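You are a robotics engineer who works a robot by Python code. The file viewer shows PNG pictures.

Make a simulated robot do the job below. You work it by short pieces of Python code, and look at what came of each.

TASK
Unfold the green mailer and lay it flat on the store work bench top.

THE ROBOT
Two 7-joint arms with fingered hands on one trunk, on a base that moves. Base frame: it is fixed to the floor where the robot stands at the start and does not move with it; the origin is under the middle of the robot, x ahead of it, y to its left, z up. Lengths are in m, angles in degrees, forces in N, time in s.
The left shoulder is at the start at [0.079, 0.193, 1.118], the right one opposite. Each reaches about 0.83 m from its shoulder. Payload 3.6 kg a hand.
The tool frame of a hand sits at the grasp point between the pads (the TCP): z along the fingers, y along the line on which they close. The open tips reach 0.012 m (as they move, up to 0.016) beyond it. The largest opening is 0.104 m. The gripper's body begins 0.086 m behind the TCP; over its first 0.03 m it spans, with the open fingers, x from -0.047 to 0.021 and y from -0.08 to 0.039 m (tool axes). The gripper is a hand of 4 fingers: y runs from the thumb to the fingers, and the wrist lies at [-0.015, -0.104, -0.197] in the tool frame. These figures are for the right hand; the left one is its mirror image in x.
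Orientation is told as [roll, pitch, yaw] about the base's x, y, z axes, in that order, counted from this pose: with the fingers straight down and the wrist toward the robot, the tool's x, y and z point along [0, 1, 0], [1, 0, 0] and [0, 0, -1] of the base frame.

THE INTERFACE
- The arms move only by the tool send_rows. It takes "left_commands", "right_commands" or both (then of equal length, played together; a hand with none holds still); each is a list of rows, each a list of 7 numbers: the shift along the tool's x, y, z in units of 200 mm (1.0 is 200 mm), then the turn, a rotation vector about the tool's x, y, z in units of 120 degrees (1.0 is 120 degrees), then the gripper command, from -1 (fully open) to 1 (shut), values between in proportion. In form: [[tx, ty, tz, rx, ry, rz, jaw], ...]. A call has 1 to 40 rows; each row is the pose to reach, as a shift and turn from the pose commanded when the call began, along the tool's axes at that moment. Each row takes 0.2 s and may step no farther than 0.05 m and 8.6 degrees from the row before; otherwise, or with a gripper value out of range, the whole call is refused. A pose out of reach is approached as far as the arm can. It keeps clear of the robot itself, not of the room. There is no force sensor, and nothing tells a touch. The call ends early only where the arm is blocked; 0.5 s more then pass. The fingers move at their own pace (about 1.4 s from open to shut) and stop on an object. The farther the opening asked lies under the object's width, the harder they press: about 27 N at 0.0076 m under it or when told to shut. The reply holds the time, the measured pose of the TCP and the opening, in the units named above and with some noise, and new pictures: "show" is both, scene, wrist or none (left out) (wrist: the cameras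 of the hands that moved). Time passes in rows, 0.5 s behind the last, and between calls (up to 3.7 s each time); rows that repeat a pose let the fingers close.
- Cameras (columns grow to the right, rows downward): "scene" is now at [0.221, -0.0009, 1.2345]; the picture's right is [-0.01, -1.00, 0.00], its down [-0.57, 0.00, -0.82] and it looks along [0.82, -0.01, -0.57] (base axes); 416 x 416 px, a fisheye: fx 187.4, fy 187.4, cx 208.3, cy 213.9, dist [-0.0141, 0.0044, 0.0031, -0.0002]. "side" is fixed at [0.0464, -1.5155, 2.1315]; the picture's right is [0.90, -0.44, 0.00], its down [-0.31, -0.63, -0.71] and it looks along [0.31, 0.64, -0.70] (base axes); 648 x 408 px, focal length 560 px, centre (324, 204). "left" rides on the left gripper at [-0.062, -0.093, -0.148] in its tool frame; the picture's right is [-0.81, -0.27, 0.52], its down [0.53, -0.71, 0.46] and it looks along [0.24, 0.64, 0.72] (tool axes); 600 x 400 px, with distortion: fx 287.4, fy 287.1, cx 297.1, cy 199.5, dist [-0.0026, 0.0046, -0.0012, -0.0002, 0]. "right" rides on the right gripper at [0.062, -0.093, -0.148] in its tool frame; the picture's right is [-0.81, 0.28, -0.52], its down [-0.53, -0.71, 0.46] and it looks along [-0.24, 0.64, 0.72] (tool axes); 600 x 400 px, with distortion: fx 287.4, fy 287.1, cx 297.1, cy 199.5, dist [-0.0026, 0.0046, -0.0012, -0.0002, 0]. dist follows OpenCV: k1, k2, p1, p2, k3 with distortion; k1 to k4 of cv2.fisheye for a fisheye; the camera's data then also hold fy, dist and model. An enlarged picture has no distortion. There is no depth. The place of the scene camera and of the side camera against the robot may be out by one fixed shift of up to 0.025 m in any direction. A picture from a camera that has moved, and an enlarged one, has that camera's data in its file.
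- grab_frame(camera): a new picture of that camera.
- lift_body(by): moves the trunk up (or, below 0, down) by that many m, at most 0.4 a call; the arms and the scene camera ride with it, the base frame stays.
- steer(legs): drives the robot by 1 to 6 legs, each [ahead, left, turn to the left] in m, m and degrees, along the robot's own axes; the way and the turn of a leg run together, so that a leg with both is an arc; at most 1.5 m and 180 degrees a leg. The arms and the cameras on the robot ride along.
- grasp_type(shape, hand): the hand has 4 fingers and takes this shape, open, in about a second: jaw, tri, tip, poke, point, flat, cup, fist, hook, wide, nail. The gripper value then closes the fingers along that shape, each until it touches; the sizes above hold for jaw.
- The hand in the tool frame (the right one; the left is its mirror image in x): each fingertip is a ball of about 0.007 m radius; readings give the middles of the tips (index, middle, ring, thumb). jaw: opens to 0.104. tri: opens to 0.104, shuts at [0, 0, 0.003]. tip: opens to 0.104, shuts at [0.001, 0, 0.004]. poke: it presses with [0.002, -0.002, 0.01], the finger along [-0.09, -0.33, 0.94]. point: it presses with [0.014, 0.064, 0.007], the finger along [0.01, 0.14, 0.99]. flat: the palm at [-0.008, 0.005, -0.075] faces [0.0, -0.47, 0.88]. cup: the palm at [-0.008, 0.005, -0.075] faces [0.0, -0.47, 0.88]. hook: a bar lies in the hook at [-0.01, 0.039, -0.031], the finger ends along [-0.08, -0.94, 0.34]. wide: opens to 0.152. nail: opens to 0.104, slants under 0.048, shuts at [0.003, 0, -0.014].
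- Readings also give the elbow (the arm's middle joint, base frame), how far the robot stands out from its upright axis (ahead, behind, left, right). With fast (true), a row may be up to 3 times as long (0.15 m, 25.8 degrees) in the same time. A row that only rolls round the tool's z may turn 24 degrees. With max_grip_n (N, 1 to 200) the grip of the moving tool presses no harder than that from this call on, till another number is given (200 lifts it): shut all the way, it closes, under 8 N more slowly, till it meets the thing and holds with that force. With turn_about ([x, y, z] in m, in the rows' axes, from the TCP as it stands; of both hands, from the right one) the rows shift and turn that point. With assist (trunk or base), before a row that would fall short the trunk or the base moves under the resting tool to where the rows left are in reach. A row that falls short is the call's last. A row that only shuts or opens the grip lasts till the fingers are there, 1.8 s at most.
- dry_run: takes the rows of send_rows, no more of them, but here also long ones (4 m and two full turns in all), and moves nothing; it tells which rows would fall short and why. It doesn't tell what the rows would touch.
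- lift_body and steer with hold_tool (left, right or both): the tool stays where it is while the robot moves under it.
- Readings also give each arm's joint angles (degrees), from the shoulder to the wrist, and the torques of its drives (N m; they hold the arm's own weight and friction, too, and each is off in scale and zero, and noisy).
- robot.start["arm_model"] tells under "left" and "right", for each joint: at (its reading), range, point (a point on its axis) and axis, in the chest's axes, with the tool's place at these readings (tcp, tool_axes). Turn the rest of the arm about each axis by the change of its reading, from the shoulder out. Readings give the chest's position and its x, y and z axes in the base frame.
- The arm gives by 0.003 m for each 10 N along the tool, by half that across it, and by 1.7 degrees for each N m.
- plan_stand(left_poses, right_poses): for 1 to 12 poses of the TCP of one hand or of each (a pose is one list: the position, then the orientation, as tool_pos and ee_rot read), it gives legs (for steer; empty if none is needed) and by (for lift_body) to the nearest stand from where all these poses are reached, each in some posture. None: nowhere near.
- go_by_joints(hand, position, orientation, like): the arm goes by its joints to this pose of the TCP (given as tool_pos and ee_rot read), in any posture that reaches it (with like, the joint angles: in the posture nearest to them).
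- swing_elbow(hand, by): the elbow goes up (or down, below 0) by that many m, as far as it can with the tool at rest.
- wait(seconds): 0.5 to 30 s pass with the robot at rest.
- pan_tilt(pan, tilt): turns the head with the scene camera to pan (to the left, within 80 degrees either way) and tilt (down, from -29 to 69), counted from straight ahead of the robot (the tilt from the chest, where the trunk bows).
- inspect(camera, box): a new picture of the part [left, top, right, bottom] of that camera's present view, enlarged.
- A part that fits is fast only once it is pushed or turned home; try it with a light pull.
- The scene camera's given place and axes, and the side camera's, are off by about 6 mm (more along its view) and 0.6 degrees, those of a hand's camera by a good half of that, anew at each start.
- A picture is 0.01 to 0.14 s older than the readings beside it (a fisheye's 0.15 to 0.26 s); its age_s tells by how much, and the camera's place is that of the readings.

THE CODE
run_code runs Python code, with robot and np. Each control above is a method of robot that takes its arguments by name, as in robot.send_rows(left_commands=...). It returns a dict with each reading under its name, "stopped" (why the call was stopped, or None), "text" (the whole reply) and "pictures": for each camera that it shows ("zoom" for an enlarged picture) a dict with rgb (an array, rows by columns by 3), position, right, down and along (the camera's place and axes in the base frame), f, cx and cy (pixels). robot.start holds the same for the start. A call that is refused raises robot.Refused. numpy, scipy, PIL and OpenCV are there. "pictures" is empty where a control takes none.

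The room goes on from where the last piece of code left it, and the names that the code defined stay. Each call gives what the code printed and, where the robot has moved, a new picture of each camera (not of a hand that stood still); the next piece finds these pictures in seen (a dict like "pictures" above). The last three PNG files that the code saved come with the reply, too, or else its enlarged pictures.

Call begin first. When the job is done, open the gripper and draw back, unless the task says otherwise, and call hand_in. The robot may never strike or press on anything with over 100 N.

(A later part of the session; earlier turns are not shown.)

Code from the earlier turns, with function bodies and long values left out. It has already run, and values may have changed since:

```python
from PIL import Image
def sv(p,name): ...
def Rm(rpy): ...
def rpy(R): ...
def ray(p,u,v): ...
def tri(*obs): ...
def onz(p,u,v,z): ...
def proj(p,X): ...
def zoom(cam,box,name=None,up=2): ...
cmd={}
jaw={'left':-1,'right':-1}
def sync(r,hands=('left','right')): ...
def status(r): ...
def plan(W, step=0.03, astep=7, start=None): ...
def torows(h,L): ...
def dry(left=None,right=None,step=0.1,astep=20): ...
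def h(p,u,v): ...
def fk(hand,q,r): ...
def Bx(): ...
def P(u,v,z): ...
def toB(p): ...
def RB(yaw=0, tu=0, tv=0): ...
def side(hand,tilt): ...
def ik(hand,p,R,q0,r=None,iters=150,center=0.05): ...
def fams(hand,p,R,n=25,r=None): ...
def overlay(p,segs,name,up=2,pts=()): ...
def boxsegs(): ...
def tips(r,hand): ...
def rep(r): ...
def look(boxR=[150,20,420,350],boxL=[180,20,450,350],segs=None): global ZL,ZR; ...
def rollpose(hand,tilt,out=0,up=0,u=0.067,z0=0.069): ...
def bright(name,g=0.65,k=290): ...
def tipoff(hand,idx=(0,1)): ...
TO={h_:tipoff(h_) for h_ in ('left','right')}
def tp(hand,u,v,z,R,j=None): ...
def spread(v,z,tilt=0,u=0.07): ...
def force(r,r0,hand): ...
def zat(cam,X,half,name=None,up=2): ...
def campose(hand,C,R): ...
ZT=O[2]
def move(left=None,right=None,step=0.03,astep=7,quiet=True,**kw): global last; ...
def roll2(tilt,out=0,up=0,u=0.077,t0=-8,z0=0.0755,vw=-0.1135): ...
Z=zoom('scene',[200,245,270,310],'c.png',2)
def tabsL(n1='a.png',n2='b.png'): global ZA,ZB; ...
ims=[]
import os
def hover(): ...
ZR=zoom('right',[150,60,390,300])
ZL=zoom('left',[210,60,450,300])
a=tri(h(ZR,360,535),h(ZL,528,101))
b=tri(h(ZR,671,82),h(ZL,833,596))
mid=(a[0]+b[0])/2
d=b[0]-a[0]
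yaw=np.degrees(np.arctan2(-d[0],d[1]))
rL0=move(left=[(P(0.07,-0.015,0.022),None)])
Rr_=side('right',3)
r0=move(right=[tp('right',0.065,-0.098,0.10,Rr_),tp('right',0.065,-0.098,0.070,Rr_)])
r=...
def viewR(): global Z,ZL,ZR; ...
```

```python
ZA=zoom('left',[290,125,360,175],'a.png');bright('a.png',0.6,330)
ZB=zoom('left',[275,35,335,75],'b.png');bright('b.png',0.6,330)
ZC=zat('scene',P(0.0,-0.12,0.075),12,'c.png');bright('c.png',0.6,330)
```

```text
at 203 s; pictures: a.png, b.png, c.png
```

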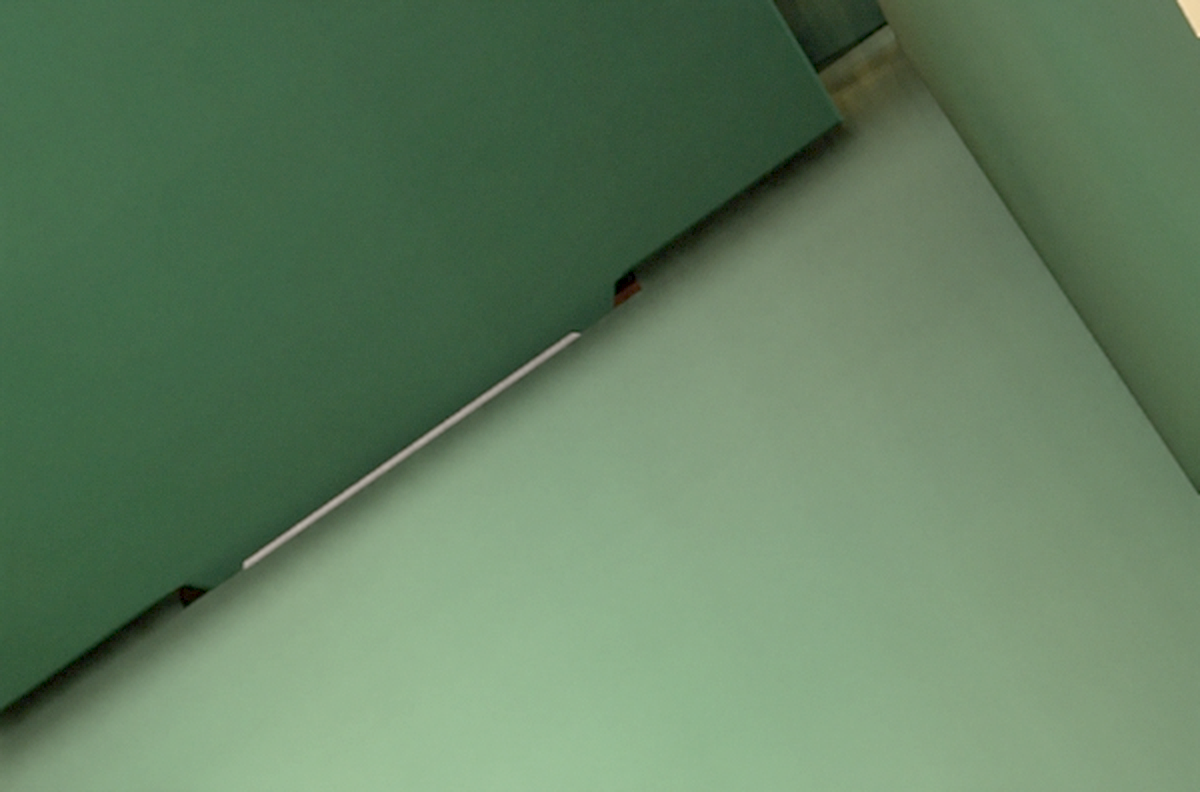

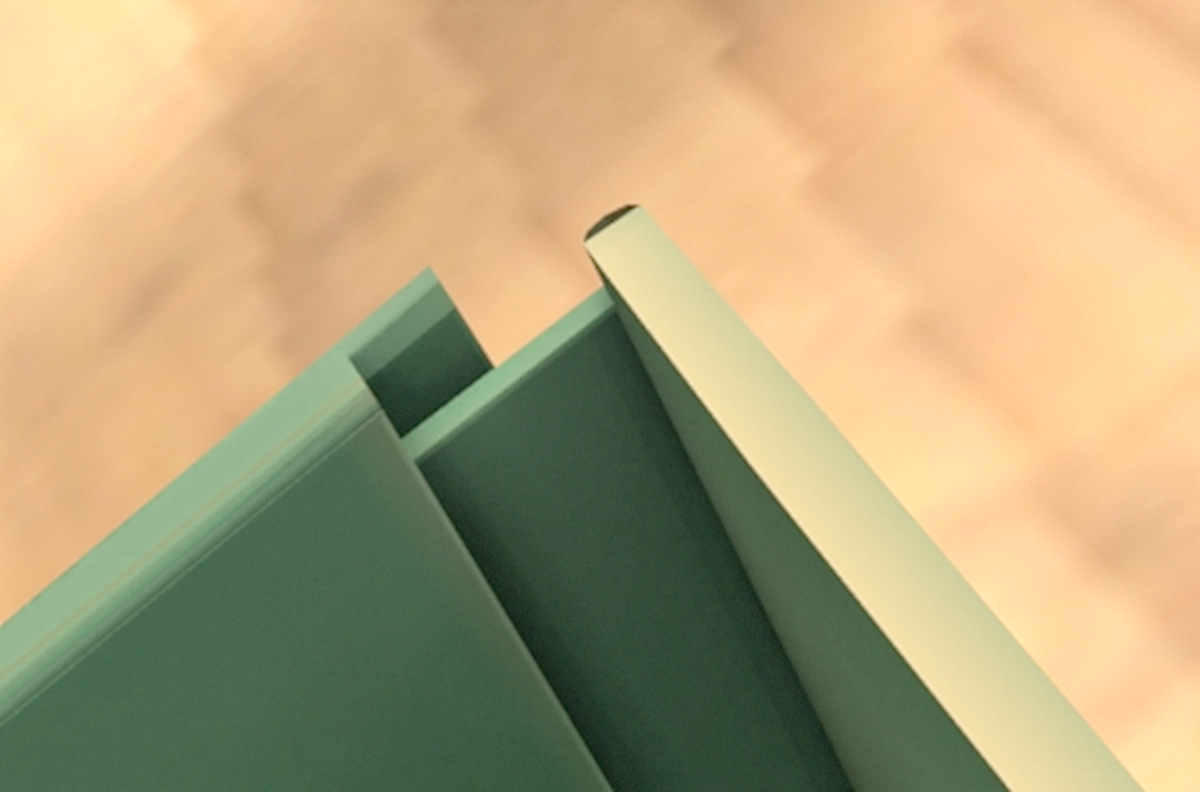

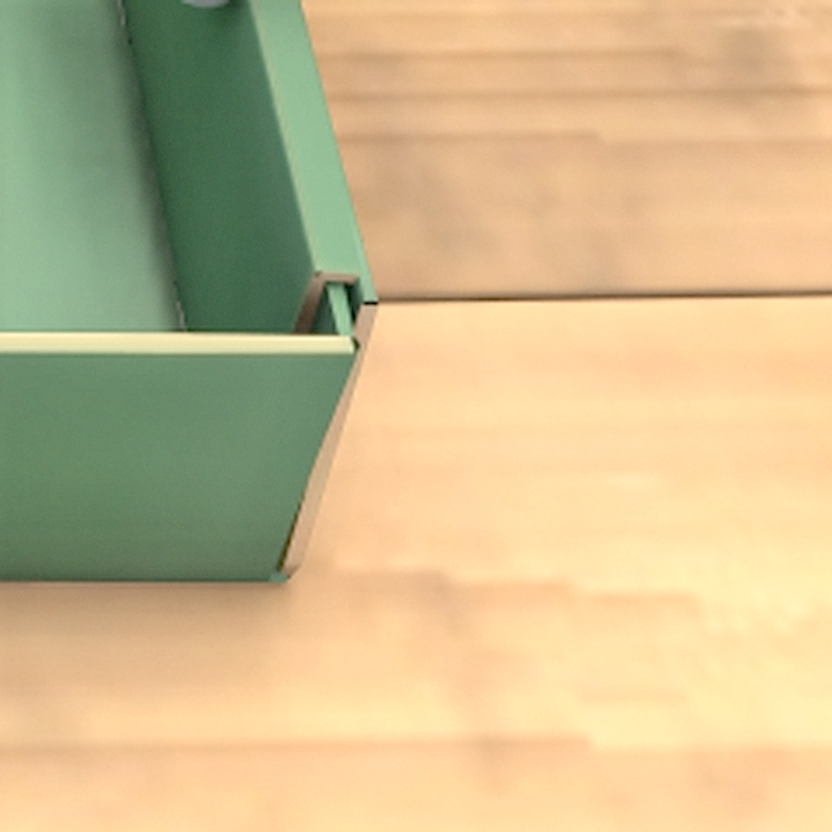

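```python
r=move(right=[tp('right',0.065,-0.098,0.074,Rr_)],step=0.006)
r=move(right=[tp('right',0.065,-0.098,0.12,Rr_)],left=[(P(0.070,-0.015,0.022),None)],step=0.015)
r=robot.grasp_type(shape='jaw',hand='right');jaw['right']=-1;last=r;sync(r)
r=move(right=[(None,None,0.2)]);TO['right']=tipoff('right',(0,1,2))
Rr_=RB(90,5,6)
rL0=move(left=[(P(0.070,-0.015,0.022),None)],right=[tp('right',0.075,-0.098,0.11,Rr_)])
r=move(right=[tp('right',0.075,-0.098,0.076,Rr_)]);
e=tips(r,'right')[:3].mean(0)-np.array([0.075,-0.098,0.076]);r0=move(right=[(cmd['right'][0]-Bx()@e,None)]);print(tips(r0,'right'))
def fstep(FR,FL,n=1,k=2.6,mx=0.004,show=True):
    global last
    for i in range(n):
        args={}
        for hand,Ft,rr in (('right',FR,r0),('left',FL,rL0)):
            if Ft is None: continue
            F=force(last,rr,hand);d=np.array([0 if t is None else (t-f)/k/1000 for t,f in zip(Ft,F)]);d=np.clip(d,-mx,mx)
            args[hand]=[(cmd[hand][0]+Bx()@d,None)]
        r=move(**args,step=0.003)
        if show: print('R',force(r,r0,'right'),'L',force(r,rL0,'left'),'tipsR',tips(r,'right')[:3,1:].ravel(),'tipL',tips(r,'left')[0,1:])
    return r
r=move(left=[(P(0.070,-0.008,-0.003),None)],step=0.005)
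r=fstep((None,-10,0),(0,10,-35),4)
r=fstep((None,-18,4),(0,17,-35),2)
r=fstep((None,-18,10),(0,18,-36),2)
viewR()
```

```text
[[ 0.0589 -0.0984  0.0778]
 [ 0.0755 -0.0981  0.0759]
 [ 0.0923 -0.0989  0.0779]
 [ 0.065  -0.156   0.074 ]]
R [-0.1 -0.   0.2] L [ -1.5   3.8 -31. ] tipsR [-0.1024  0.0776 -0.1021  0.0757 -0.1029  0.0777] tipL [-0.0174  0.01  ]
R [ 0.5  0.  -0.4] L [ -0.7   6.2 -33.1] tipsR [-0.1075  0.078  -0.1071  0.0761 -0.1079  0.0781] tipL [-0.0184  0.0091]
R [-0.  -1.5 -0.2] L [ -0.6   6.6 -35.3] tipsR [-0.1094  0.0779 -0.1091  0.076  -0.1099  0.0781] tipL [-0.0181  0.0096]
R [ 0.4 -4.3  0.5] L [ -0.8   7.8 -34.3] tipsR [-0.1089  0.0785 -0.1098  0.0774 -0.11    0.0789] tipL [-0.0168  0.0102]
R [-0.1 -9.9  2. ] L [ -2.8   9.2 -36.3] tipsR [-0.1109  0.079  -0.1117  0.0778 -0.1123  0.0799] tipL [-0.0169  0.0093]
R [  0.4 -16.4   3.5] L [  1.3   9.7 -33.3] tipsR [-0.1115  0.0799 -0.1124  0.0768 -0.1128  0.0808] tipL [-0.017   0.0095]
R [  0.4 -18.5   4.9] L [ -2.5  11.  -35.3] tipsR [-0.1131  0.0806 -0.1127  0.0795 -0.1133  0.082 ] tipL [-0.0165  0.0088]
R [  0.1 -14.7  -2.3] L [ -2.4   9.8 -33.9] tipsR [-0.1202  0.0866 -0.1162  0.085  -0.1191  0.0873] tipL [-0.015   0.0095]
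at 221 s; pictures: scene, right, left, side, a.png, b.png, c.png
```

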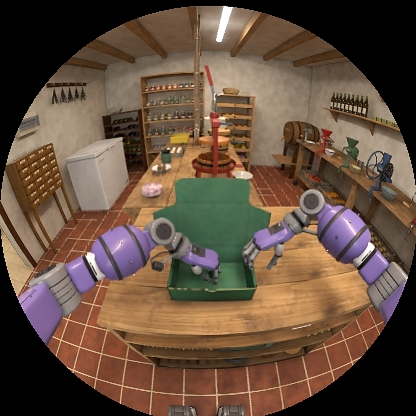

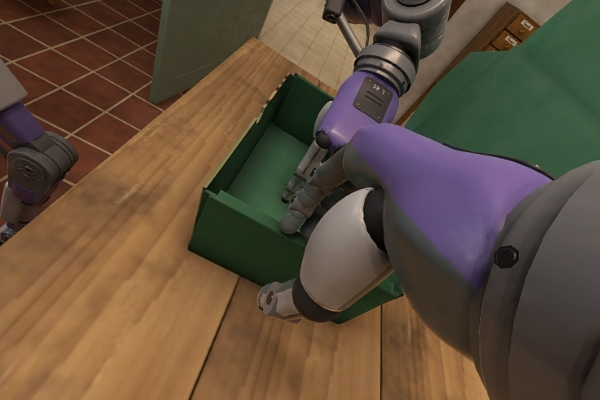

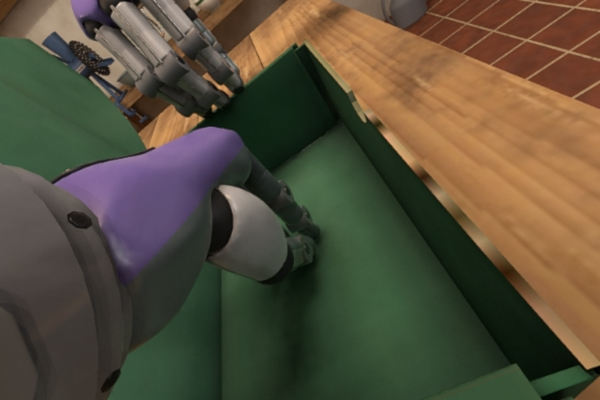

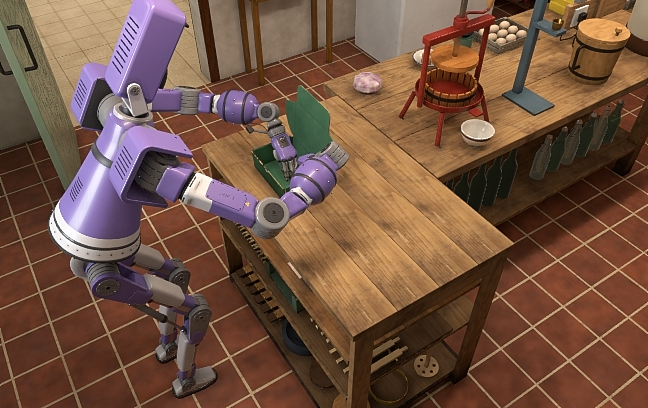

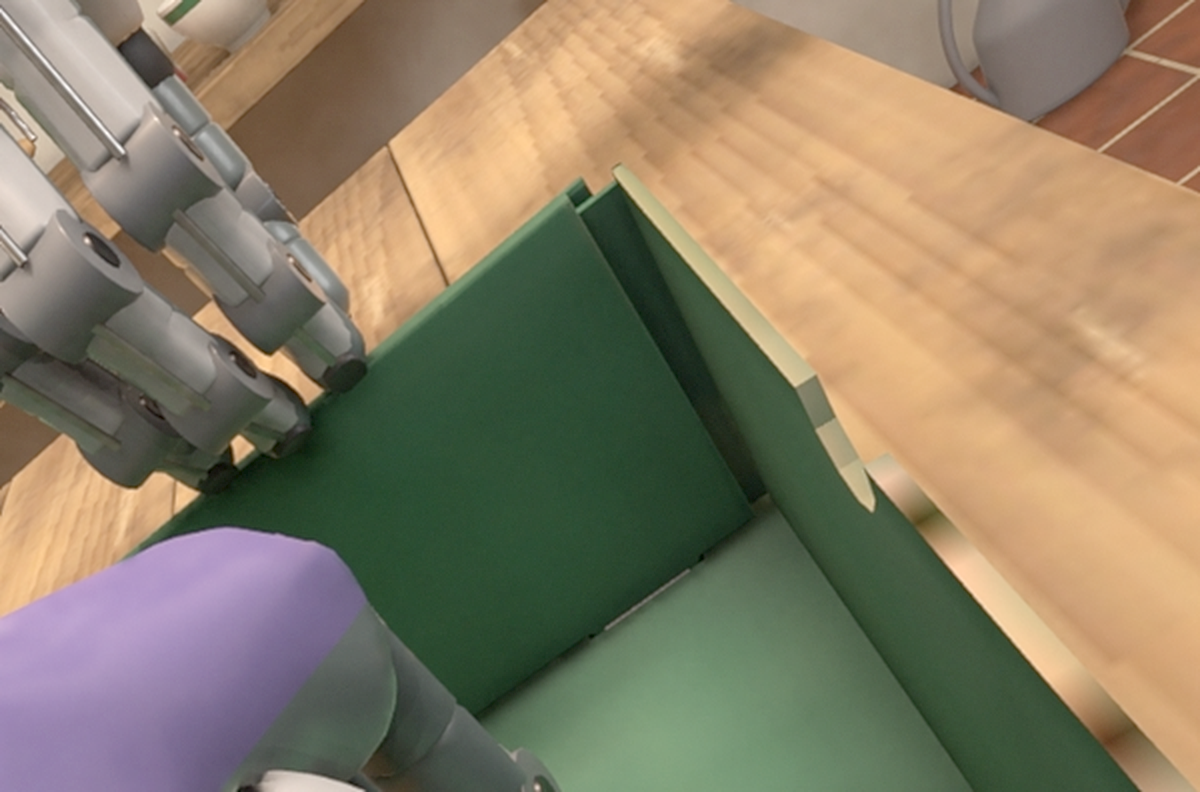

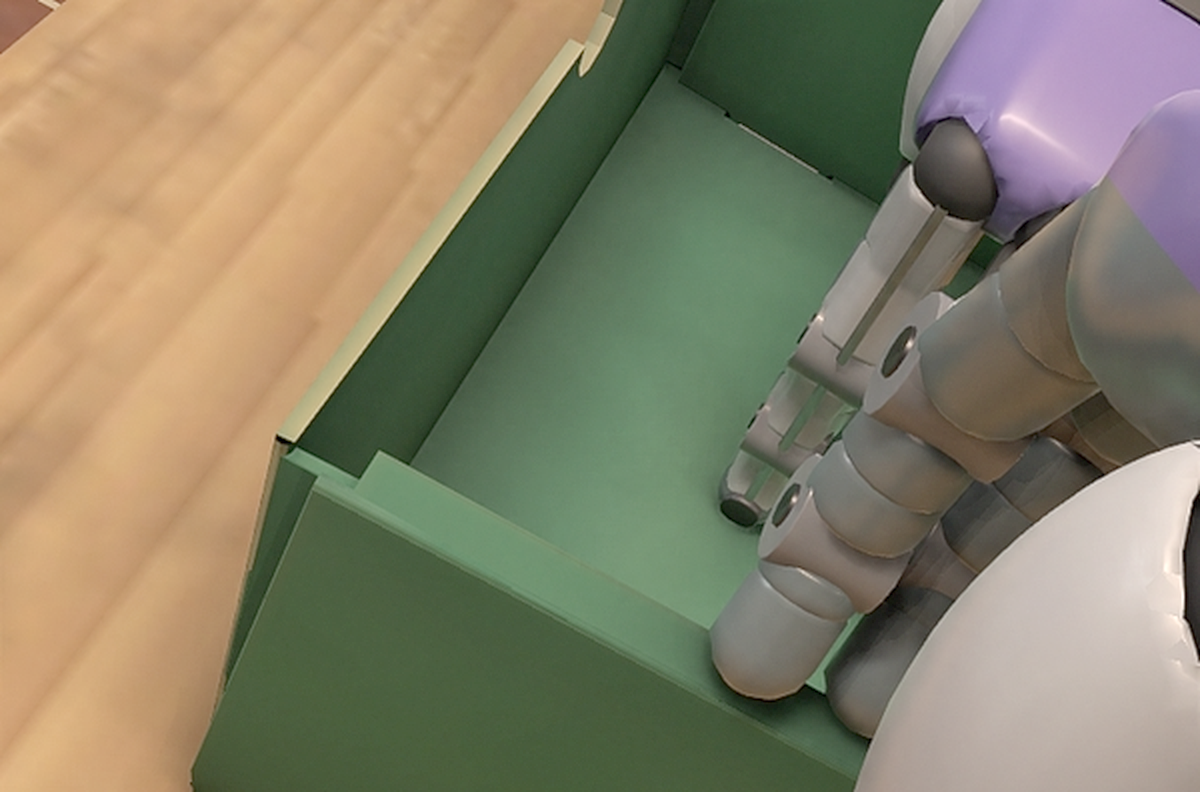

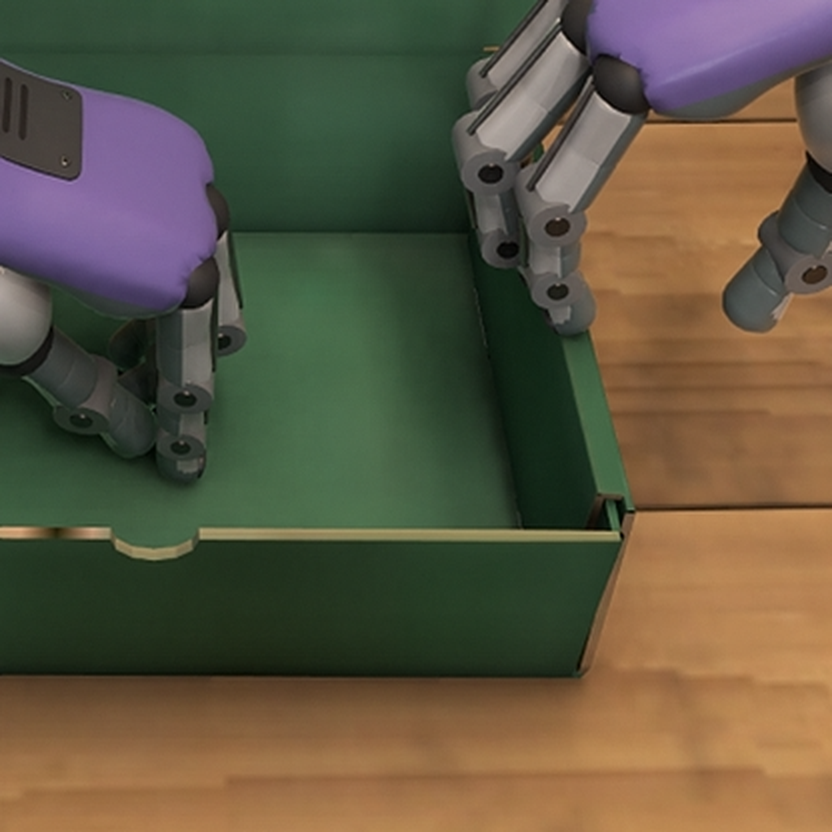

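```python
r=move(right=[(cmd['right'][0]+Bx()@np.array([0,0.012,0.012]),None)],step=0.008)
r=move(right=[(P(0.06,-0.14,0.13),side('right',0))],left=[(P(0.070,-0.015,0.025),None)],step=0.015);sync(r)
r=move(left=[(P(0.06,0.01,0.13),None)],right=[(P(-0.03,-0.16,0.14),RB(40))])
r=robot.grasp_type(shape='fist',hand='left');last=r;sync(r);jaw['left']=-1;print(r['left_fingertips'])
r=move(left=[(None,None,1)]);print(r['left_fingertips'])
O=P(0,-0.004,0)
dry(left=[(P(0.07,-0.01,0.10),RB(-60)),(P(0.07,-0.01,0.0),RB(-60)),(P(0.13,-0.01,0.0),RB(-60))])
r=move(left=[(P(0.075,-0.01,0.10),RB(-60)),(P(0.08,-0.01,0.025),RB(-60))]);rep(r);print(r['left_joint angles'])
Z=zoom('scene',[150,220,270,320],'c.png',2)
ZR=zoom('right',[60,0,360,220],'b.png',2)
```

```text
[[-0.0064, -0.0058, -0.0539], [0.0104, -0.0069, -0.0548], [0.0254, -0.0112, -0.0562], [-0.0229, 0.0213, -0.0203]]
[[-0.0055, -0.005, -0.0571], [0.0101, -0.0064, -0.0572], [0.0247, -0.0097, -0.0631], [-0.0198, 0.0181, -0.0182]]
every row is in reach
left fingertips at the last pose, as now bent (base frame): [[0.616, -0.131, 0.879], [0.628, -0.12, 0.878], [0.639, -0.11, 0.884], [0.619, -0.158, 0.84]]
left B [ 0.0804 -0.009   0.025 ] errB [0.4 1.  0. ] rot errB [-0.1  0.1  0.2] gap 0.096 tau [20.6, -0.83, 4.29, 5.23, 0.05, -1.01, 0.07]
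right B [-0.0295 -0.1541  0.1399] errB [0. 0. 0.] rot errB [0. 0. 0.] gap 0.0396 tau [9.13, 6.62, 5.87, 0.68, -0.13, 0.54, 0.02]
[67.4, 15.9, -46.7, 88.2, -130.0, 70.7, 165.2]
at 231 s; pictures: scene, right, left, side, c.png, b.png
```

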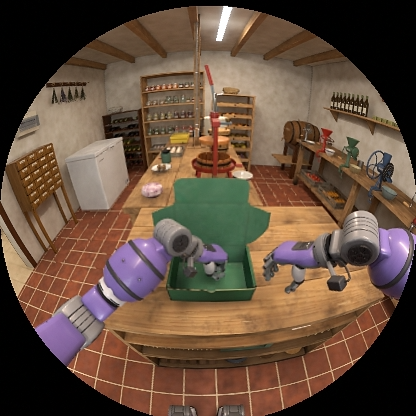

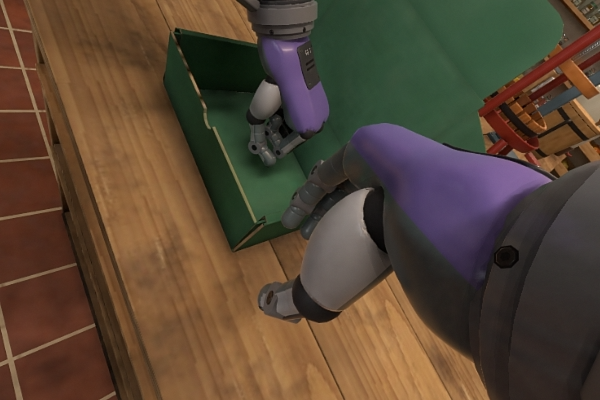

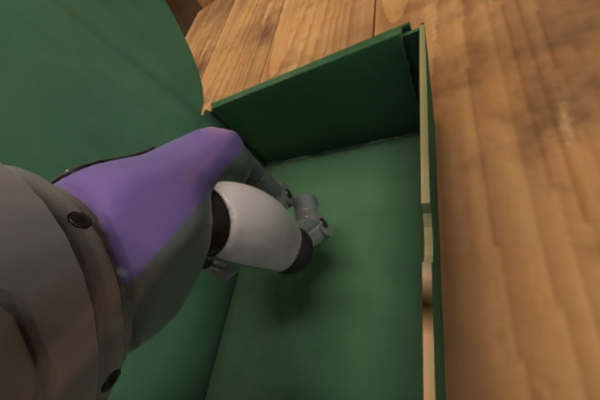

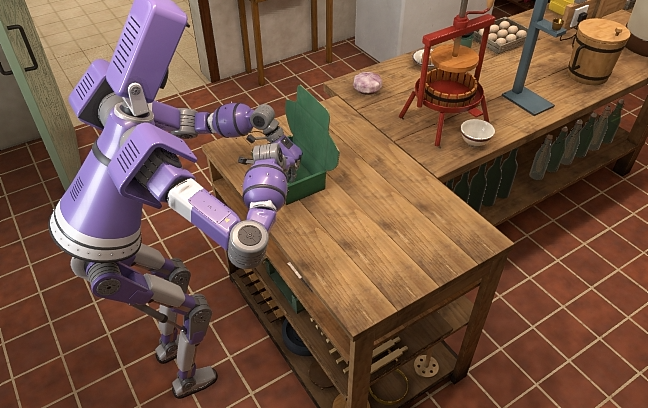

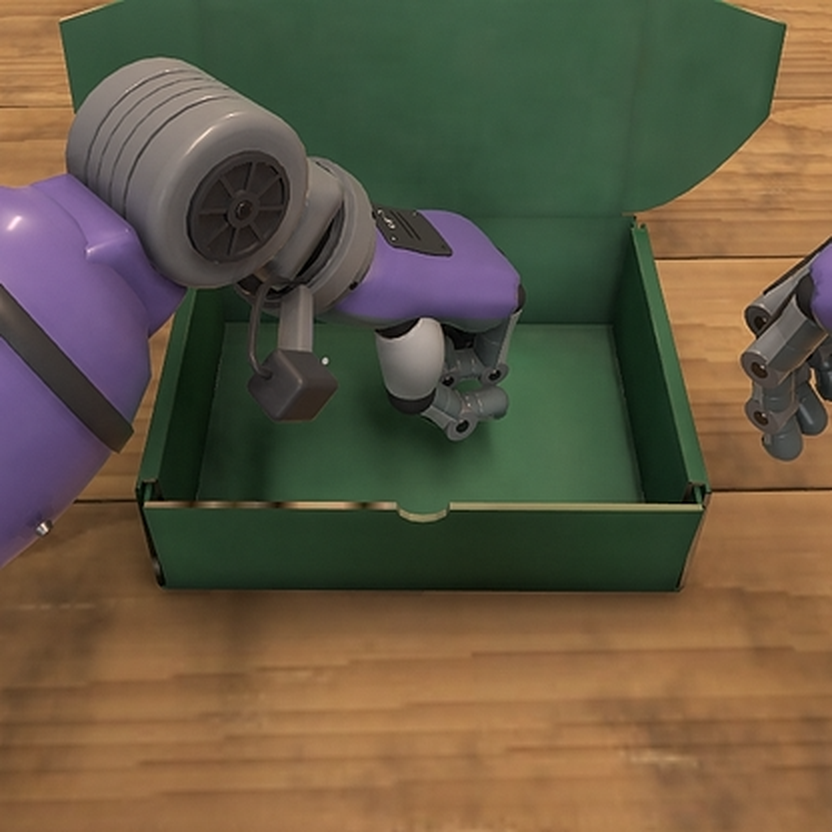

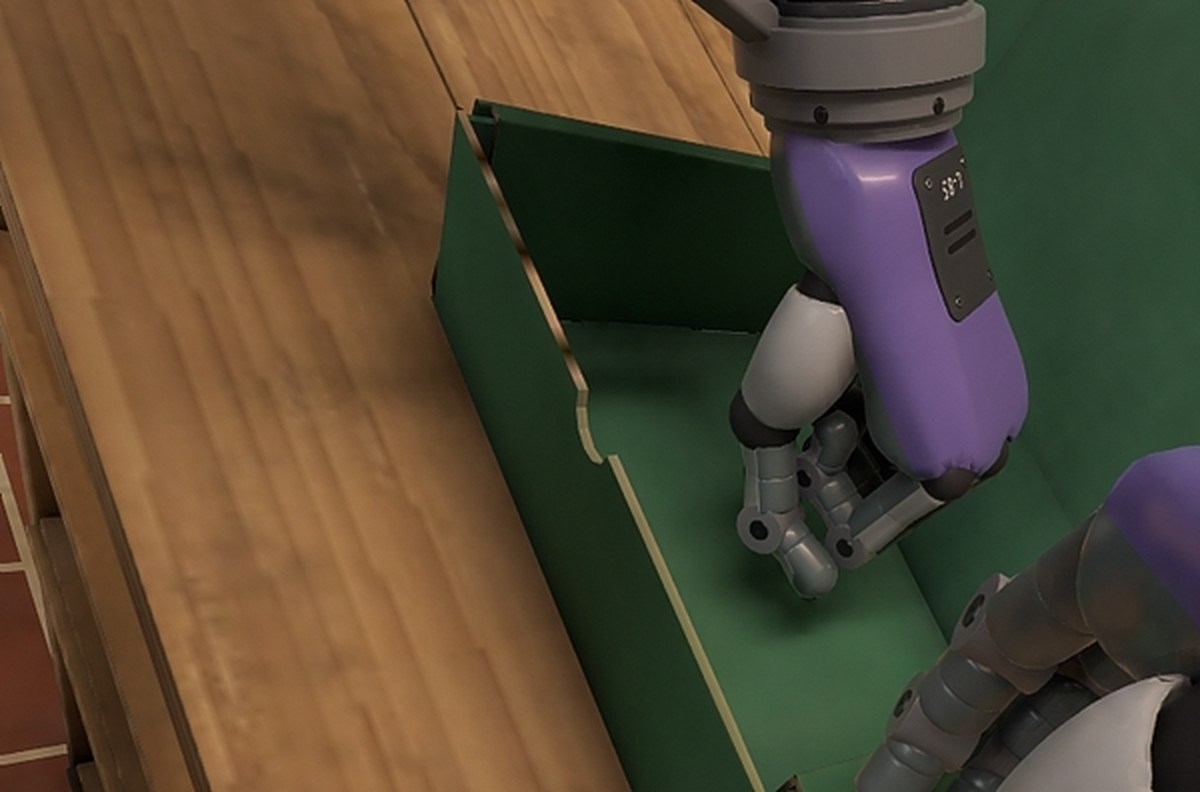

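```python
sync(last)
Rf=RB(3);TO['right']=tipoff('right',(0,1))
r=move(left=[(P(0.09,-0.015,-0.003),None)],right=[tp('right',0.008,-0.045,0.12,Rf)])
r=move(right=[tp('right',0.008,-0.045,0.067,Rf)]);r0=r;rL0=r;rep(r);print(tips(r,'right'))
for u in (0.098,0.104,0.110):
    r=move(left=[(P(u,-0.015,-0.003),None)],step=0.004);print(u,force(r,rL0,'left'),force(r,r0,'right'))
def fstep2(Ft,n=1,k=2.4,mx=0.004):
    for i in range(n):
        FR=force(last,r0,'right');FL=force(last,rL0,'left')
        dR=np.clip((-Ft-FR[0])/k/1000,-mx,mx);dL=np.clip((Ft-FL[0])/k/1000,-mx,mx)
        r=move(left=[(cmd['left'][0]+Bx()@np.array([dL,0,0]),None)],right=[(cmd['right'][0]+Bx()@np.array([dR,0,0]),None)],step=0.002)
        print('R',force(r,r0,'right'),'L',force(r,rL0,'left'),'tipsR',tips(r,'right')[:3,[0,2]].ravel(),'L',toB(r['left_tool_pos']))
fstep2(10,3);fstep2(20,2)
def view3():
    global ZL,ZR,Z
    ZL=zoom('left',[200,0,460,190],'a.png');bright('a.png')
    ZR=zoom('right',[0,0,260,180],'b.png');bright('b.png')
view3()
```

```text
left B [ 0.0903 -0.017  -0.0029] errB [ 0.3 -2.   0.1] rot errB [0. 0. 0.] gap 0.096 tau [21.27, -1.09, 4.36, 4.4, 0.1, -0.89, 0.04]
right B [-0.0196 -0.0456  0.0718] errB [ 0.2 -1.8  0.7] rot errB [-0.1  0.4  0.1] gap 0.0397 tau [11.81, 0.97, 5.33, 2.65, -0.51, 0.16, -0.06]
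[[ 0.0073 -0.038   0.0675]
 [ 0.009  -0.0555  0.0674]
 [ 0.0098 -0.0719  0.0713]
 [-0.0491 -0.047   0.0693]]
0.098 [-0.3  0.3  1.2] [ 1.1  0.2 -1.4]
0.104 [-0.1  0.1  1.6] [ 0.6  0.1 -0.9]
0.11 [-0.7  0.7  1.7] [ 0.7  0.3 -1.2]
R [ 0.6  0.6 -1.6] L [-0.1 -0.4  0.1] tipsR [0.0041 0.0684 0.0057 0.0684 0.0064 0.0722] L [ 0.1136 -0.0168 -0.0024]
R [-6.5 -0.8 -2. ] L [4.9 0.3 2.5] tipsR [0.0057 0.0677 0.0057 0.068  0.0057 0.0705] L [ 0.1174 -0.0159 -0.0029]
R [-11.6  -1.3  -1.6] L [8.4 0.9 4.8] tipsR [0.0038 0.0685 0.0038 0.0694 0.0027 0.0731] L [ 0.1178 -0.0172 -0.0041]
R [-16.7  -1.5  -2.6] L [12.1  1.6  7.3] tipsR [0.0053 0.071  0.0044 0.0722 0.0049 0.0749] L [ 0.1191 -0.0201 -0.0038]
R [-23.6  -1.9  -2.3] L [17.8  2.1  8.5] tipsR [0.005  0.0691 0.0052 0.0691 0.004  0.0736] L [ 0.1217 -0.0199 -0.005 ]
at 240 s; pictures: scene, right, left, side, a.png, b.png
```

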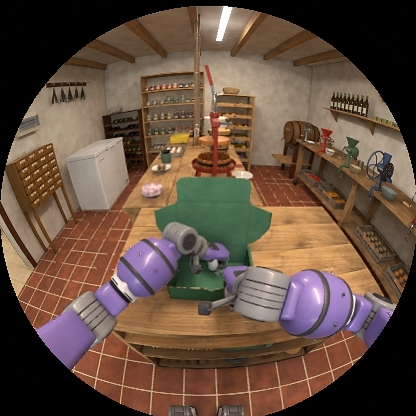

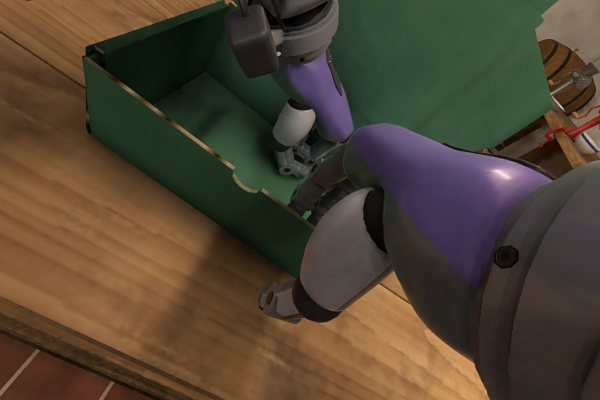

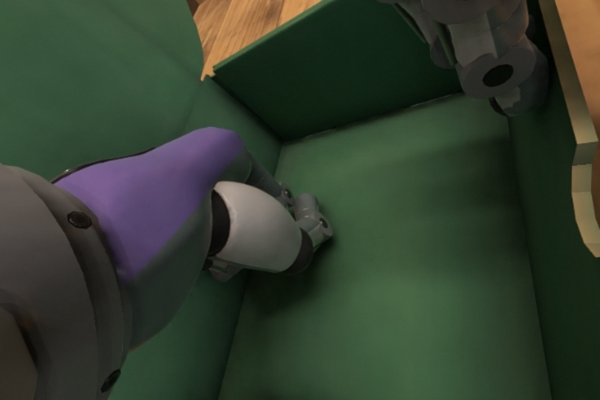

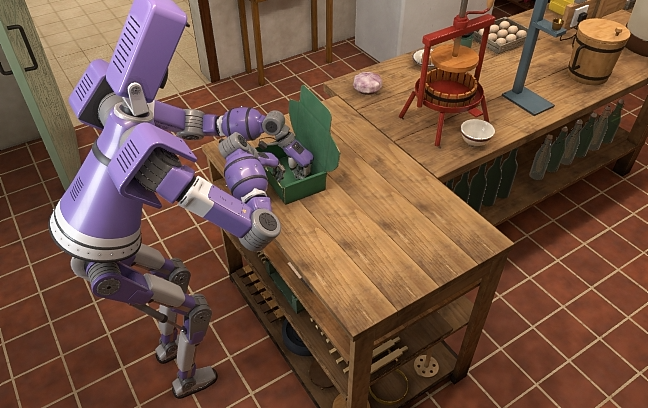

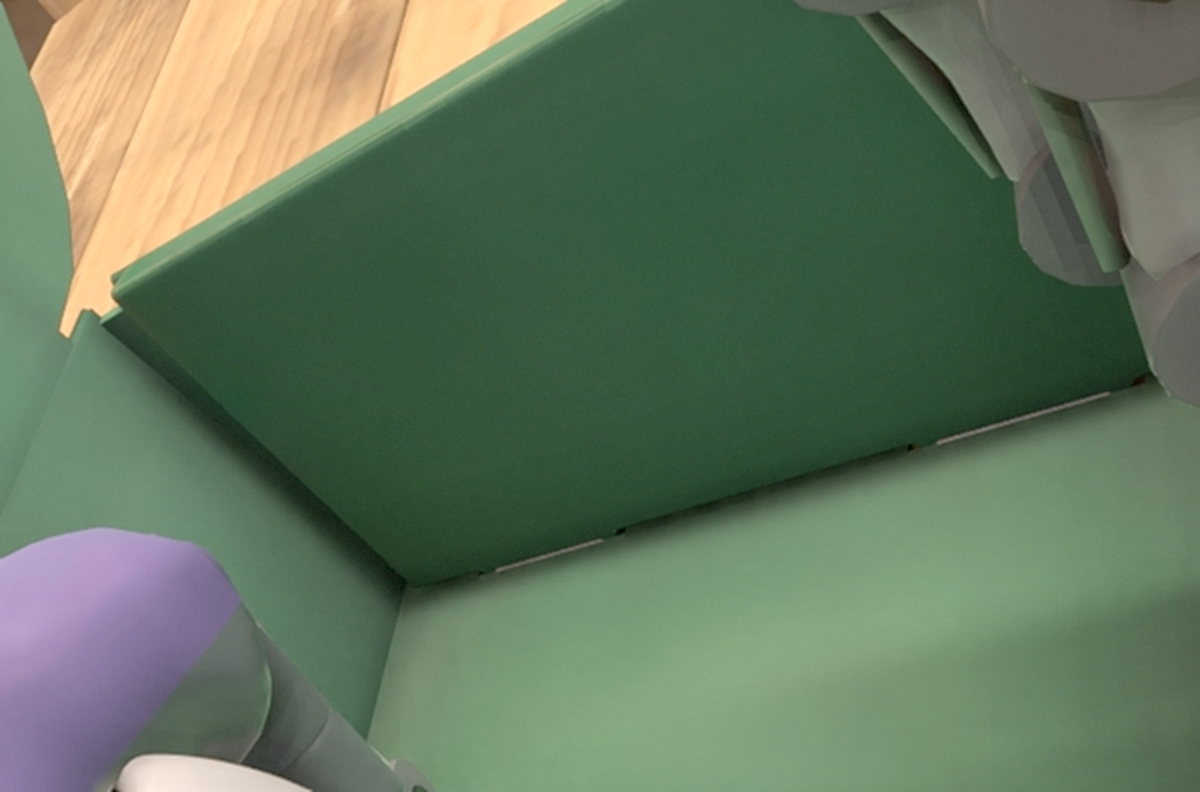

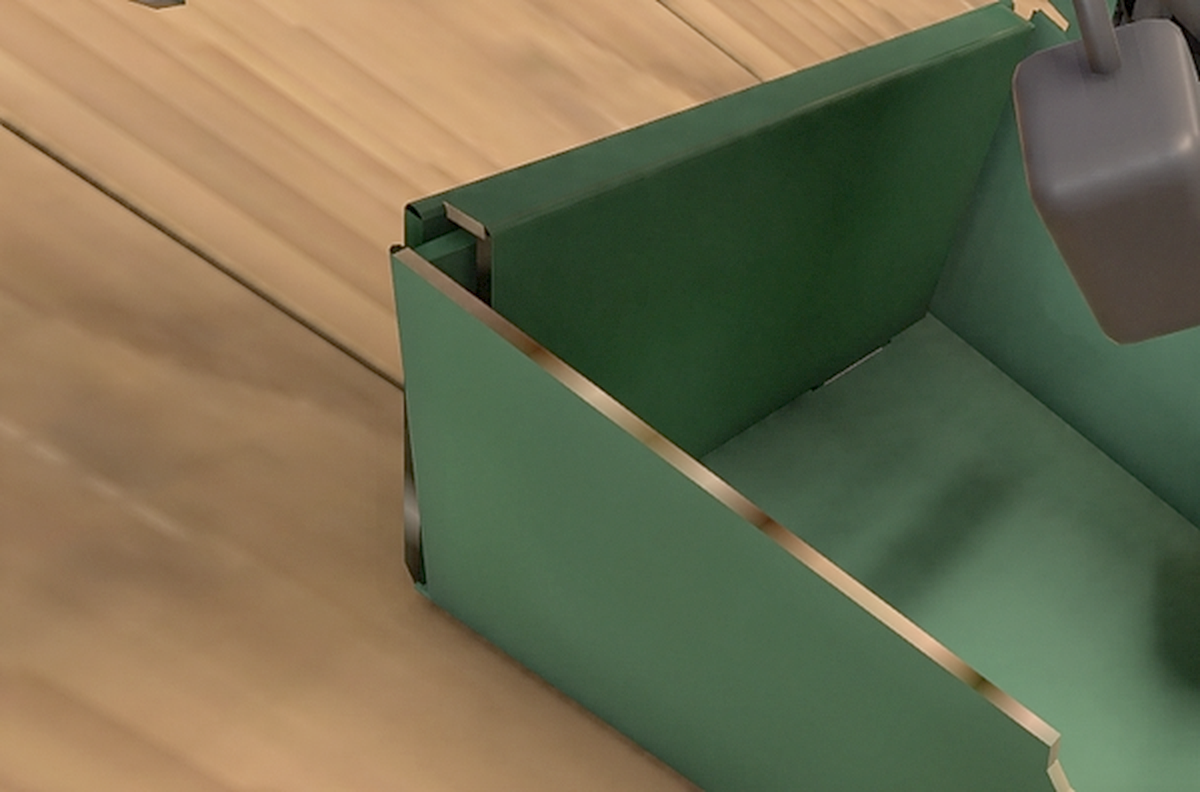

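```python
def spr(dL,dR,dzR=0):
    r=move(left=[(cmd['left'][0]+Bx()@np.array([dL,0,0]),None)],right=[(cmd['right'][0]+Bx()@np.array([-dR,0,dzR]),None)],step=0.0015)
    F=force(r,r0,'right');print('R',F,'L',force(r,rL0,'left'),'tipsR',tips(r,'right')[:3,[0,2]].ravel(),'L',toB(r['left_tool_pos']));return F
for i in range(4):
    F=spr(0.002,0.003)
    if F[0]<-36: break
view3()
```

```text
R [-28.5  -2.3  -1.5] L [20.7  2.2  8.5] tipsR [0.004  0.0712 0.0049 0.0709 0.002  0.0741] L [ 0.1215 -0.0224 -0.0045]
R [-35.4  -3.   -0.2] L [26.6  2.3  7.8] tipsR [0.0025 0.0701 0.0027 0.0706 0.0004 0.0744] L [ 0.1214 -0.0228 -0.0032]
R [-40.1  -3.4   0.9] L [30.1  2.8  7.9] tipsR [ 0.0007  0.0722 -0.0003  0.0721  0.0008  0.0759] L [ 0.1217 -0.0233 -0.0029]
at 243 s; pictures: scene, right, left, side, a.png, b.png
```

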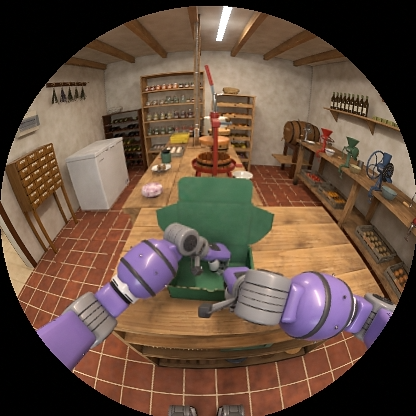

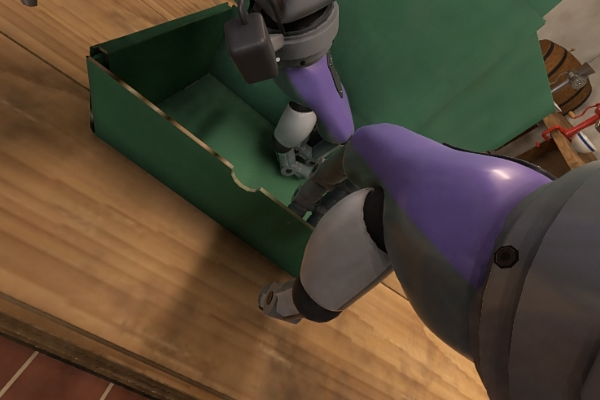

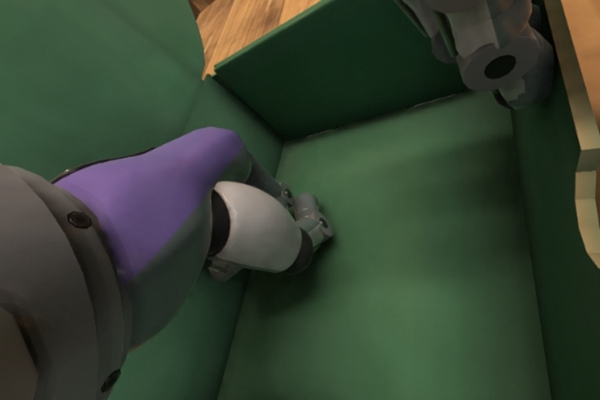

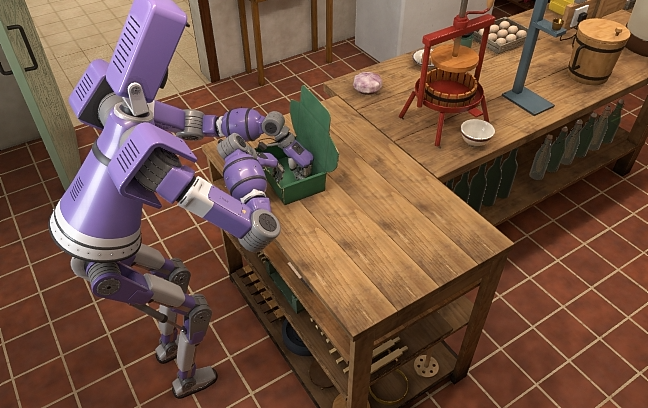

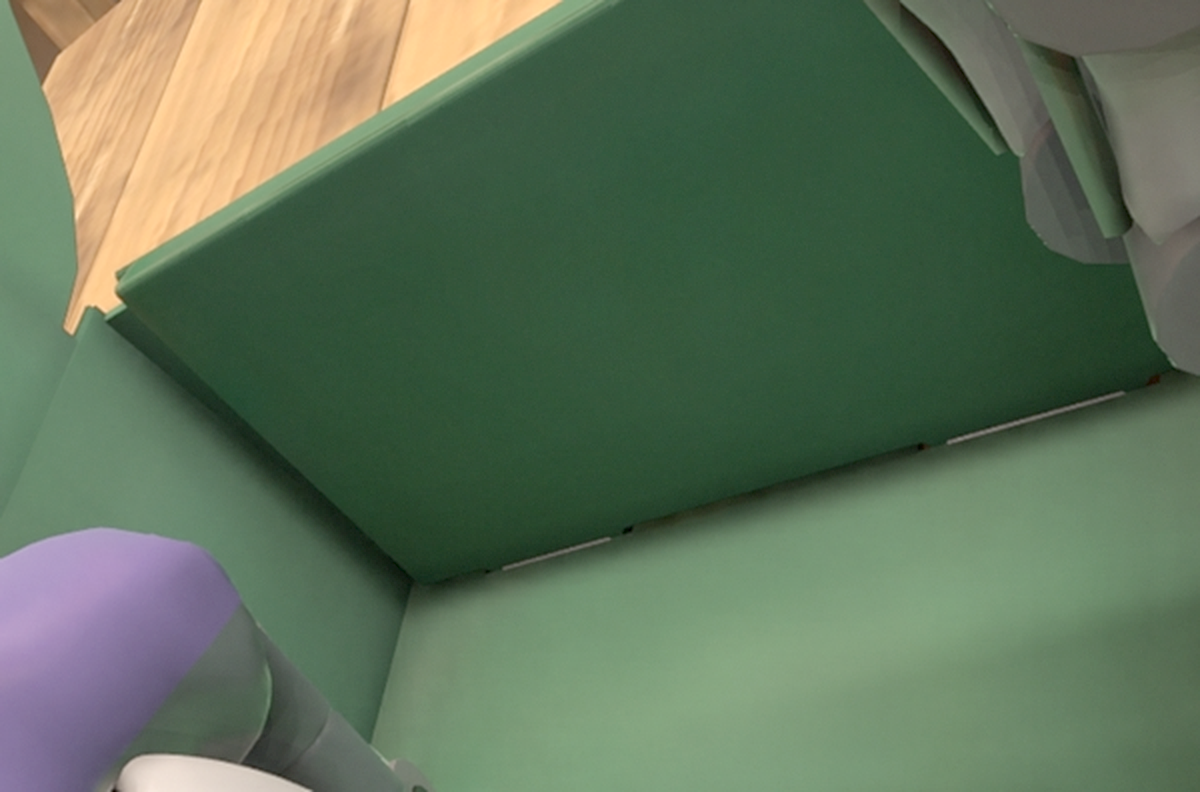

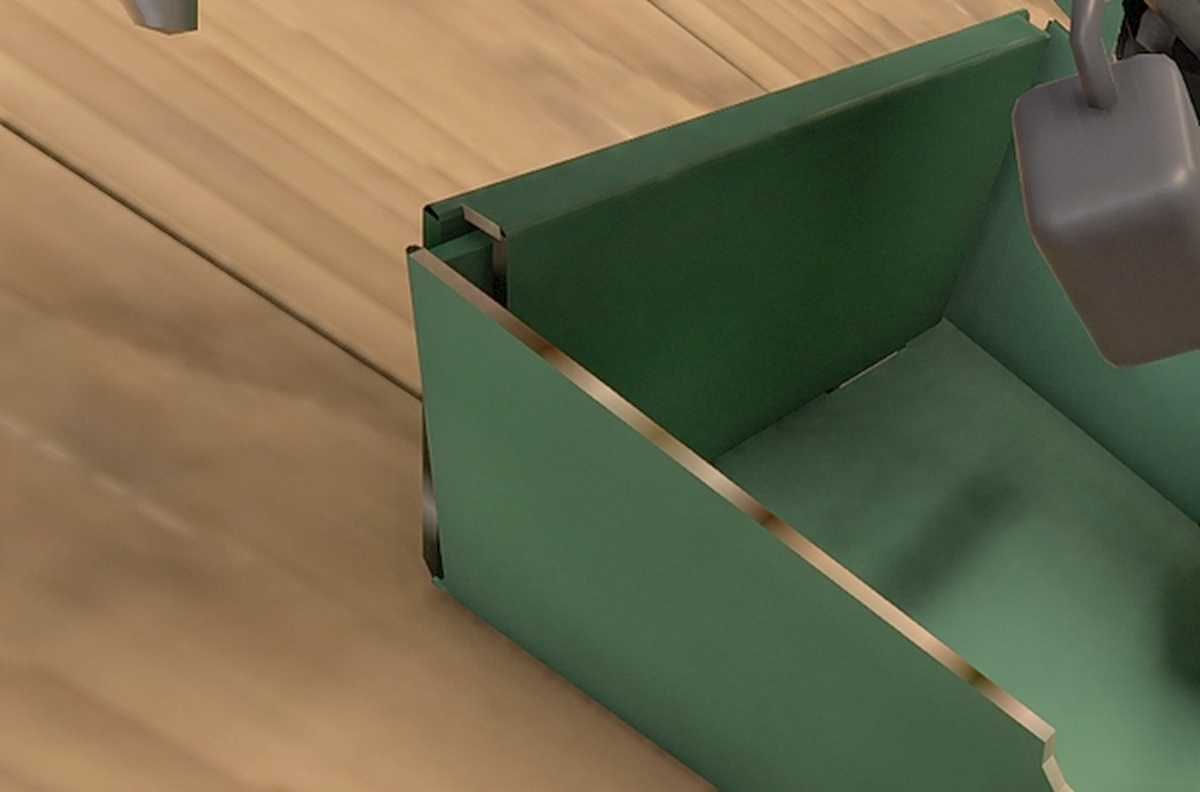

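```python
r=move(left=[(P(0.10,-0.015,-0.003),None)],right=[tp('right',0.014,-0.045,0.068,Rf)],step=0.005)
r=move(left=[(P(0.08,0.0,0.02),None),(P(0.07,0.03,0.12),RB(-75))],right=[tp('right',0.014,-0.045,0.12,Rf),(P(0.0,-0.14,0.14),RB(50))]);sync(r)
r=robot.grasp_type(shape='jaw',hand='left');last=r;sync(r);jaw['left']=-1
r=move(left=[(None,None,1)]);r=hover()
ZR=zoom('right',[150,60,390,300]);ZL=zoom('left',[210,60,450,300])
overlay(ZR,[],'a.png');overlay(ZL,[],'b.png')
```

```text
at 254 s; pictures: scene, right, left, side, a.png, b.png
```

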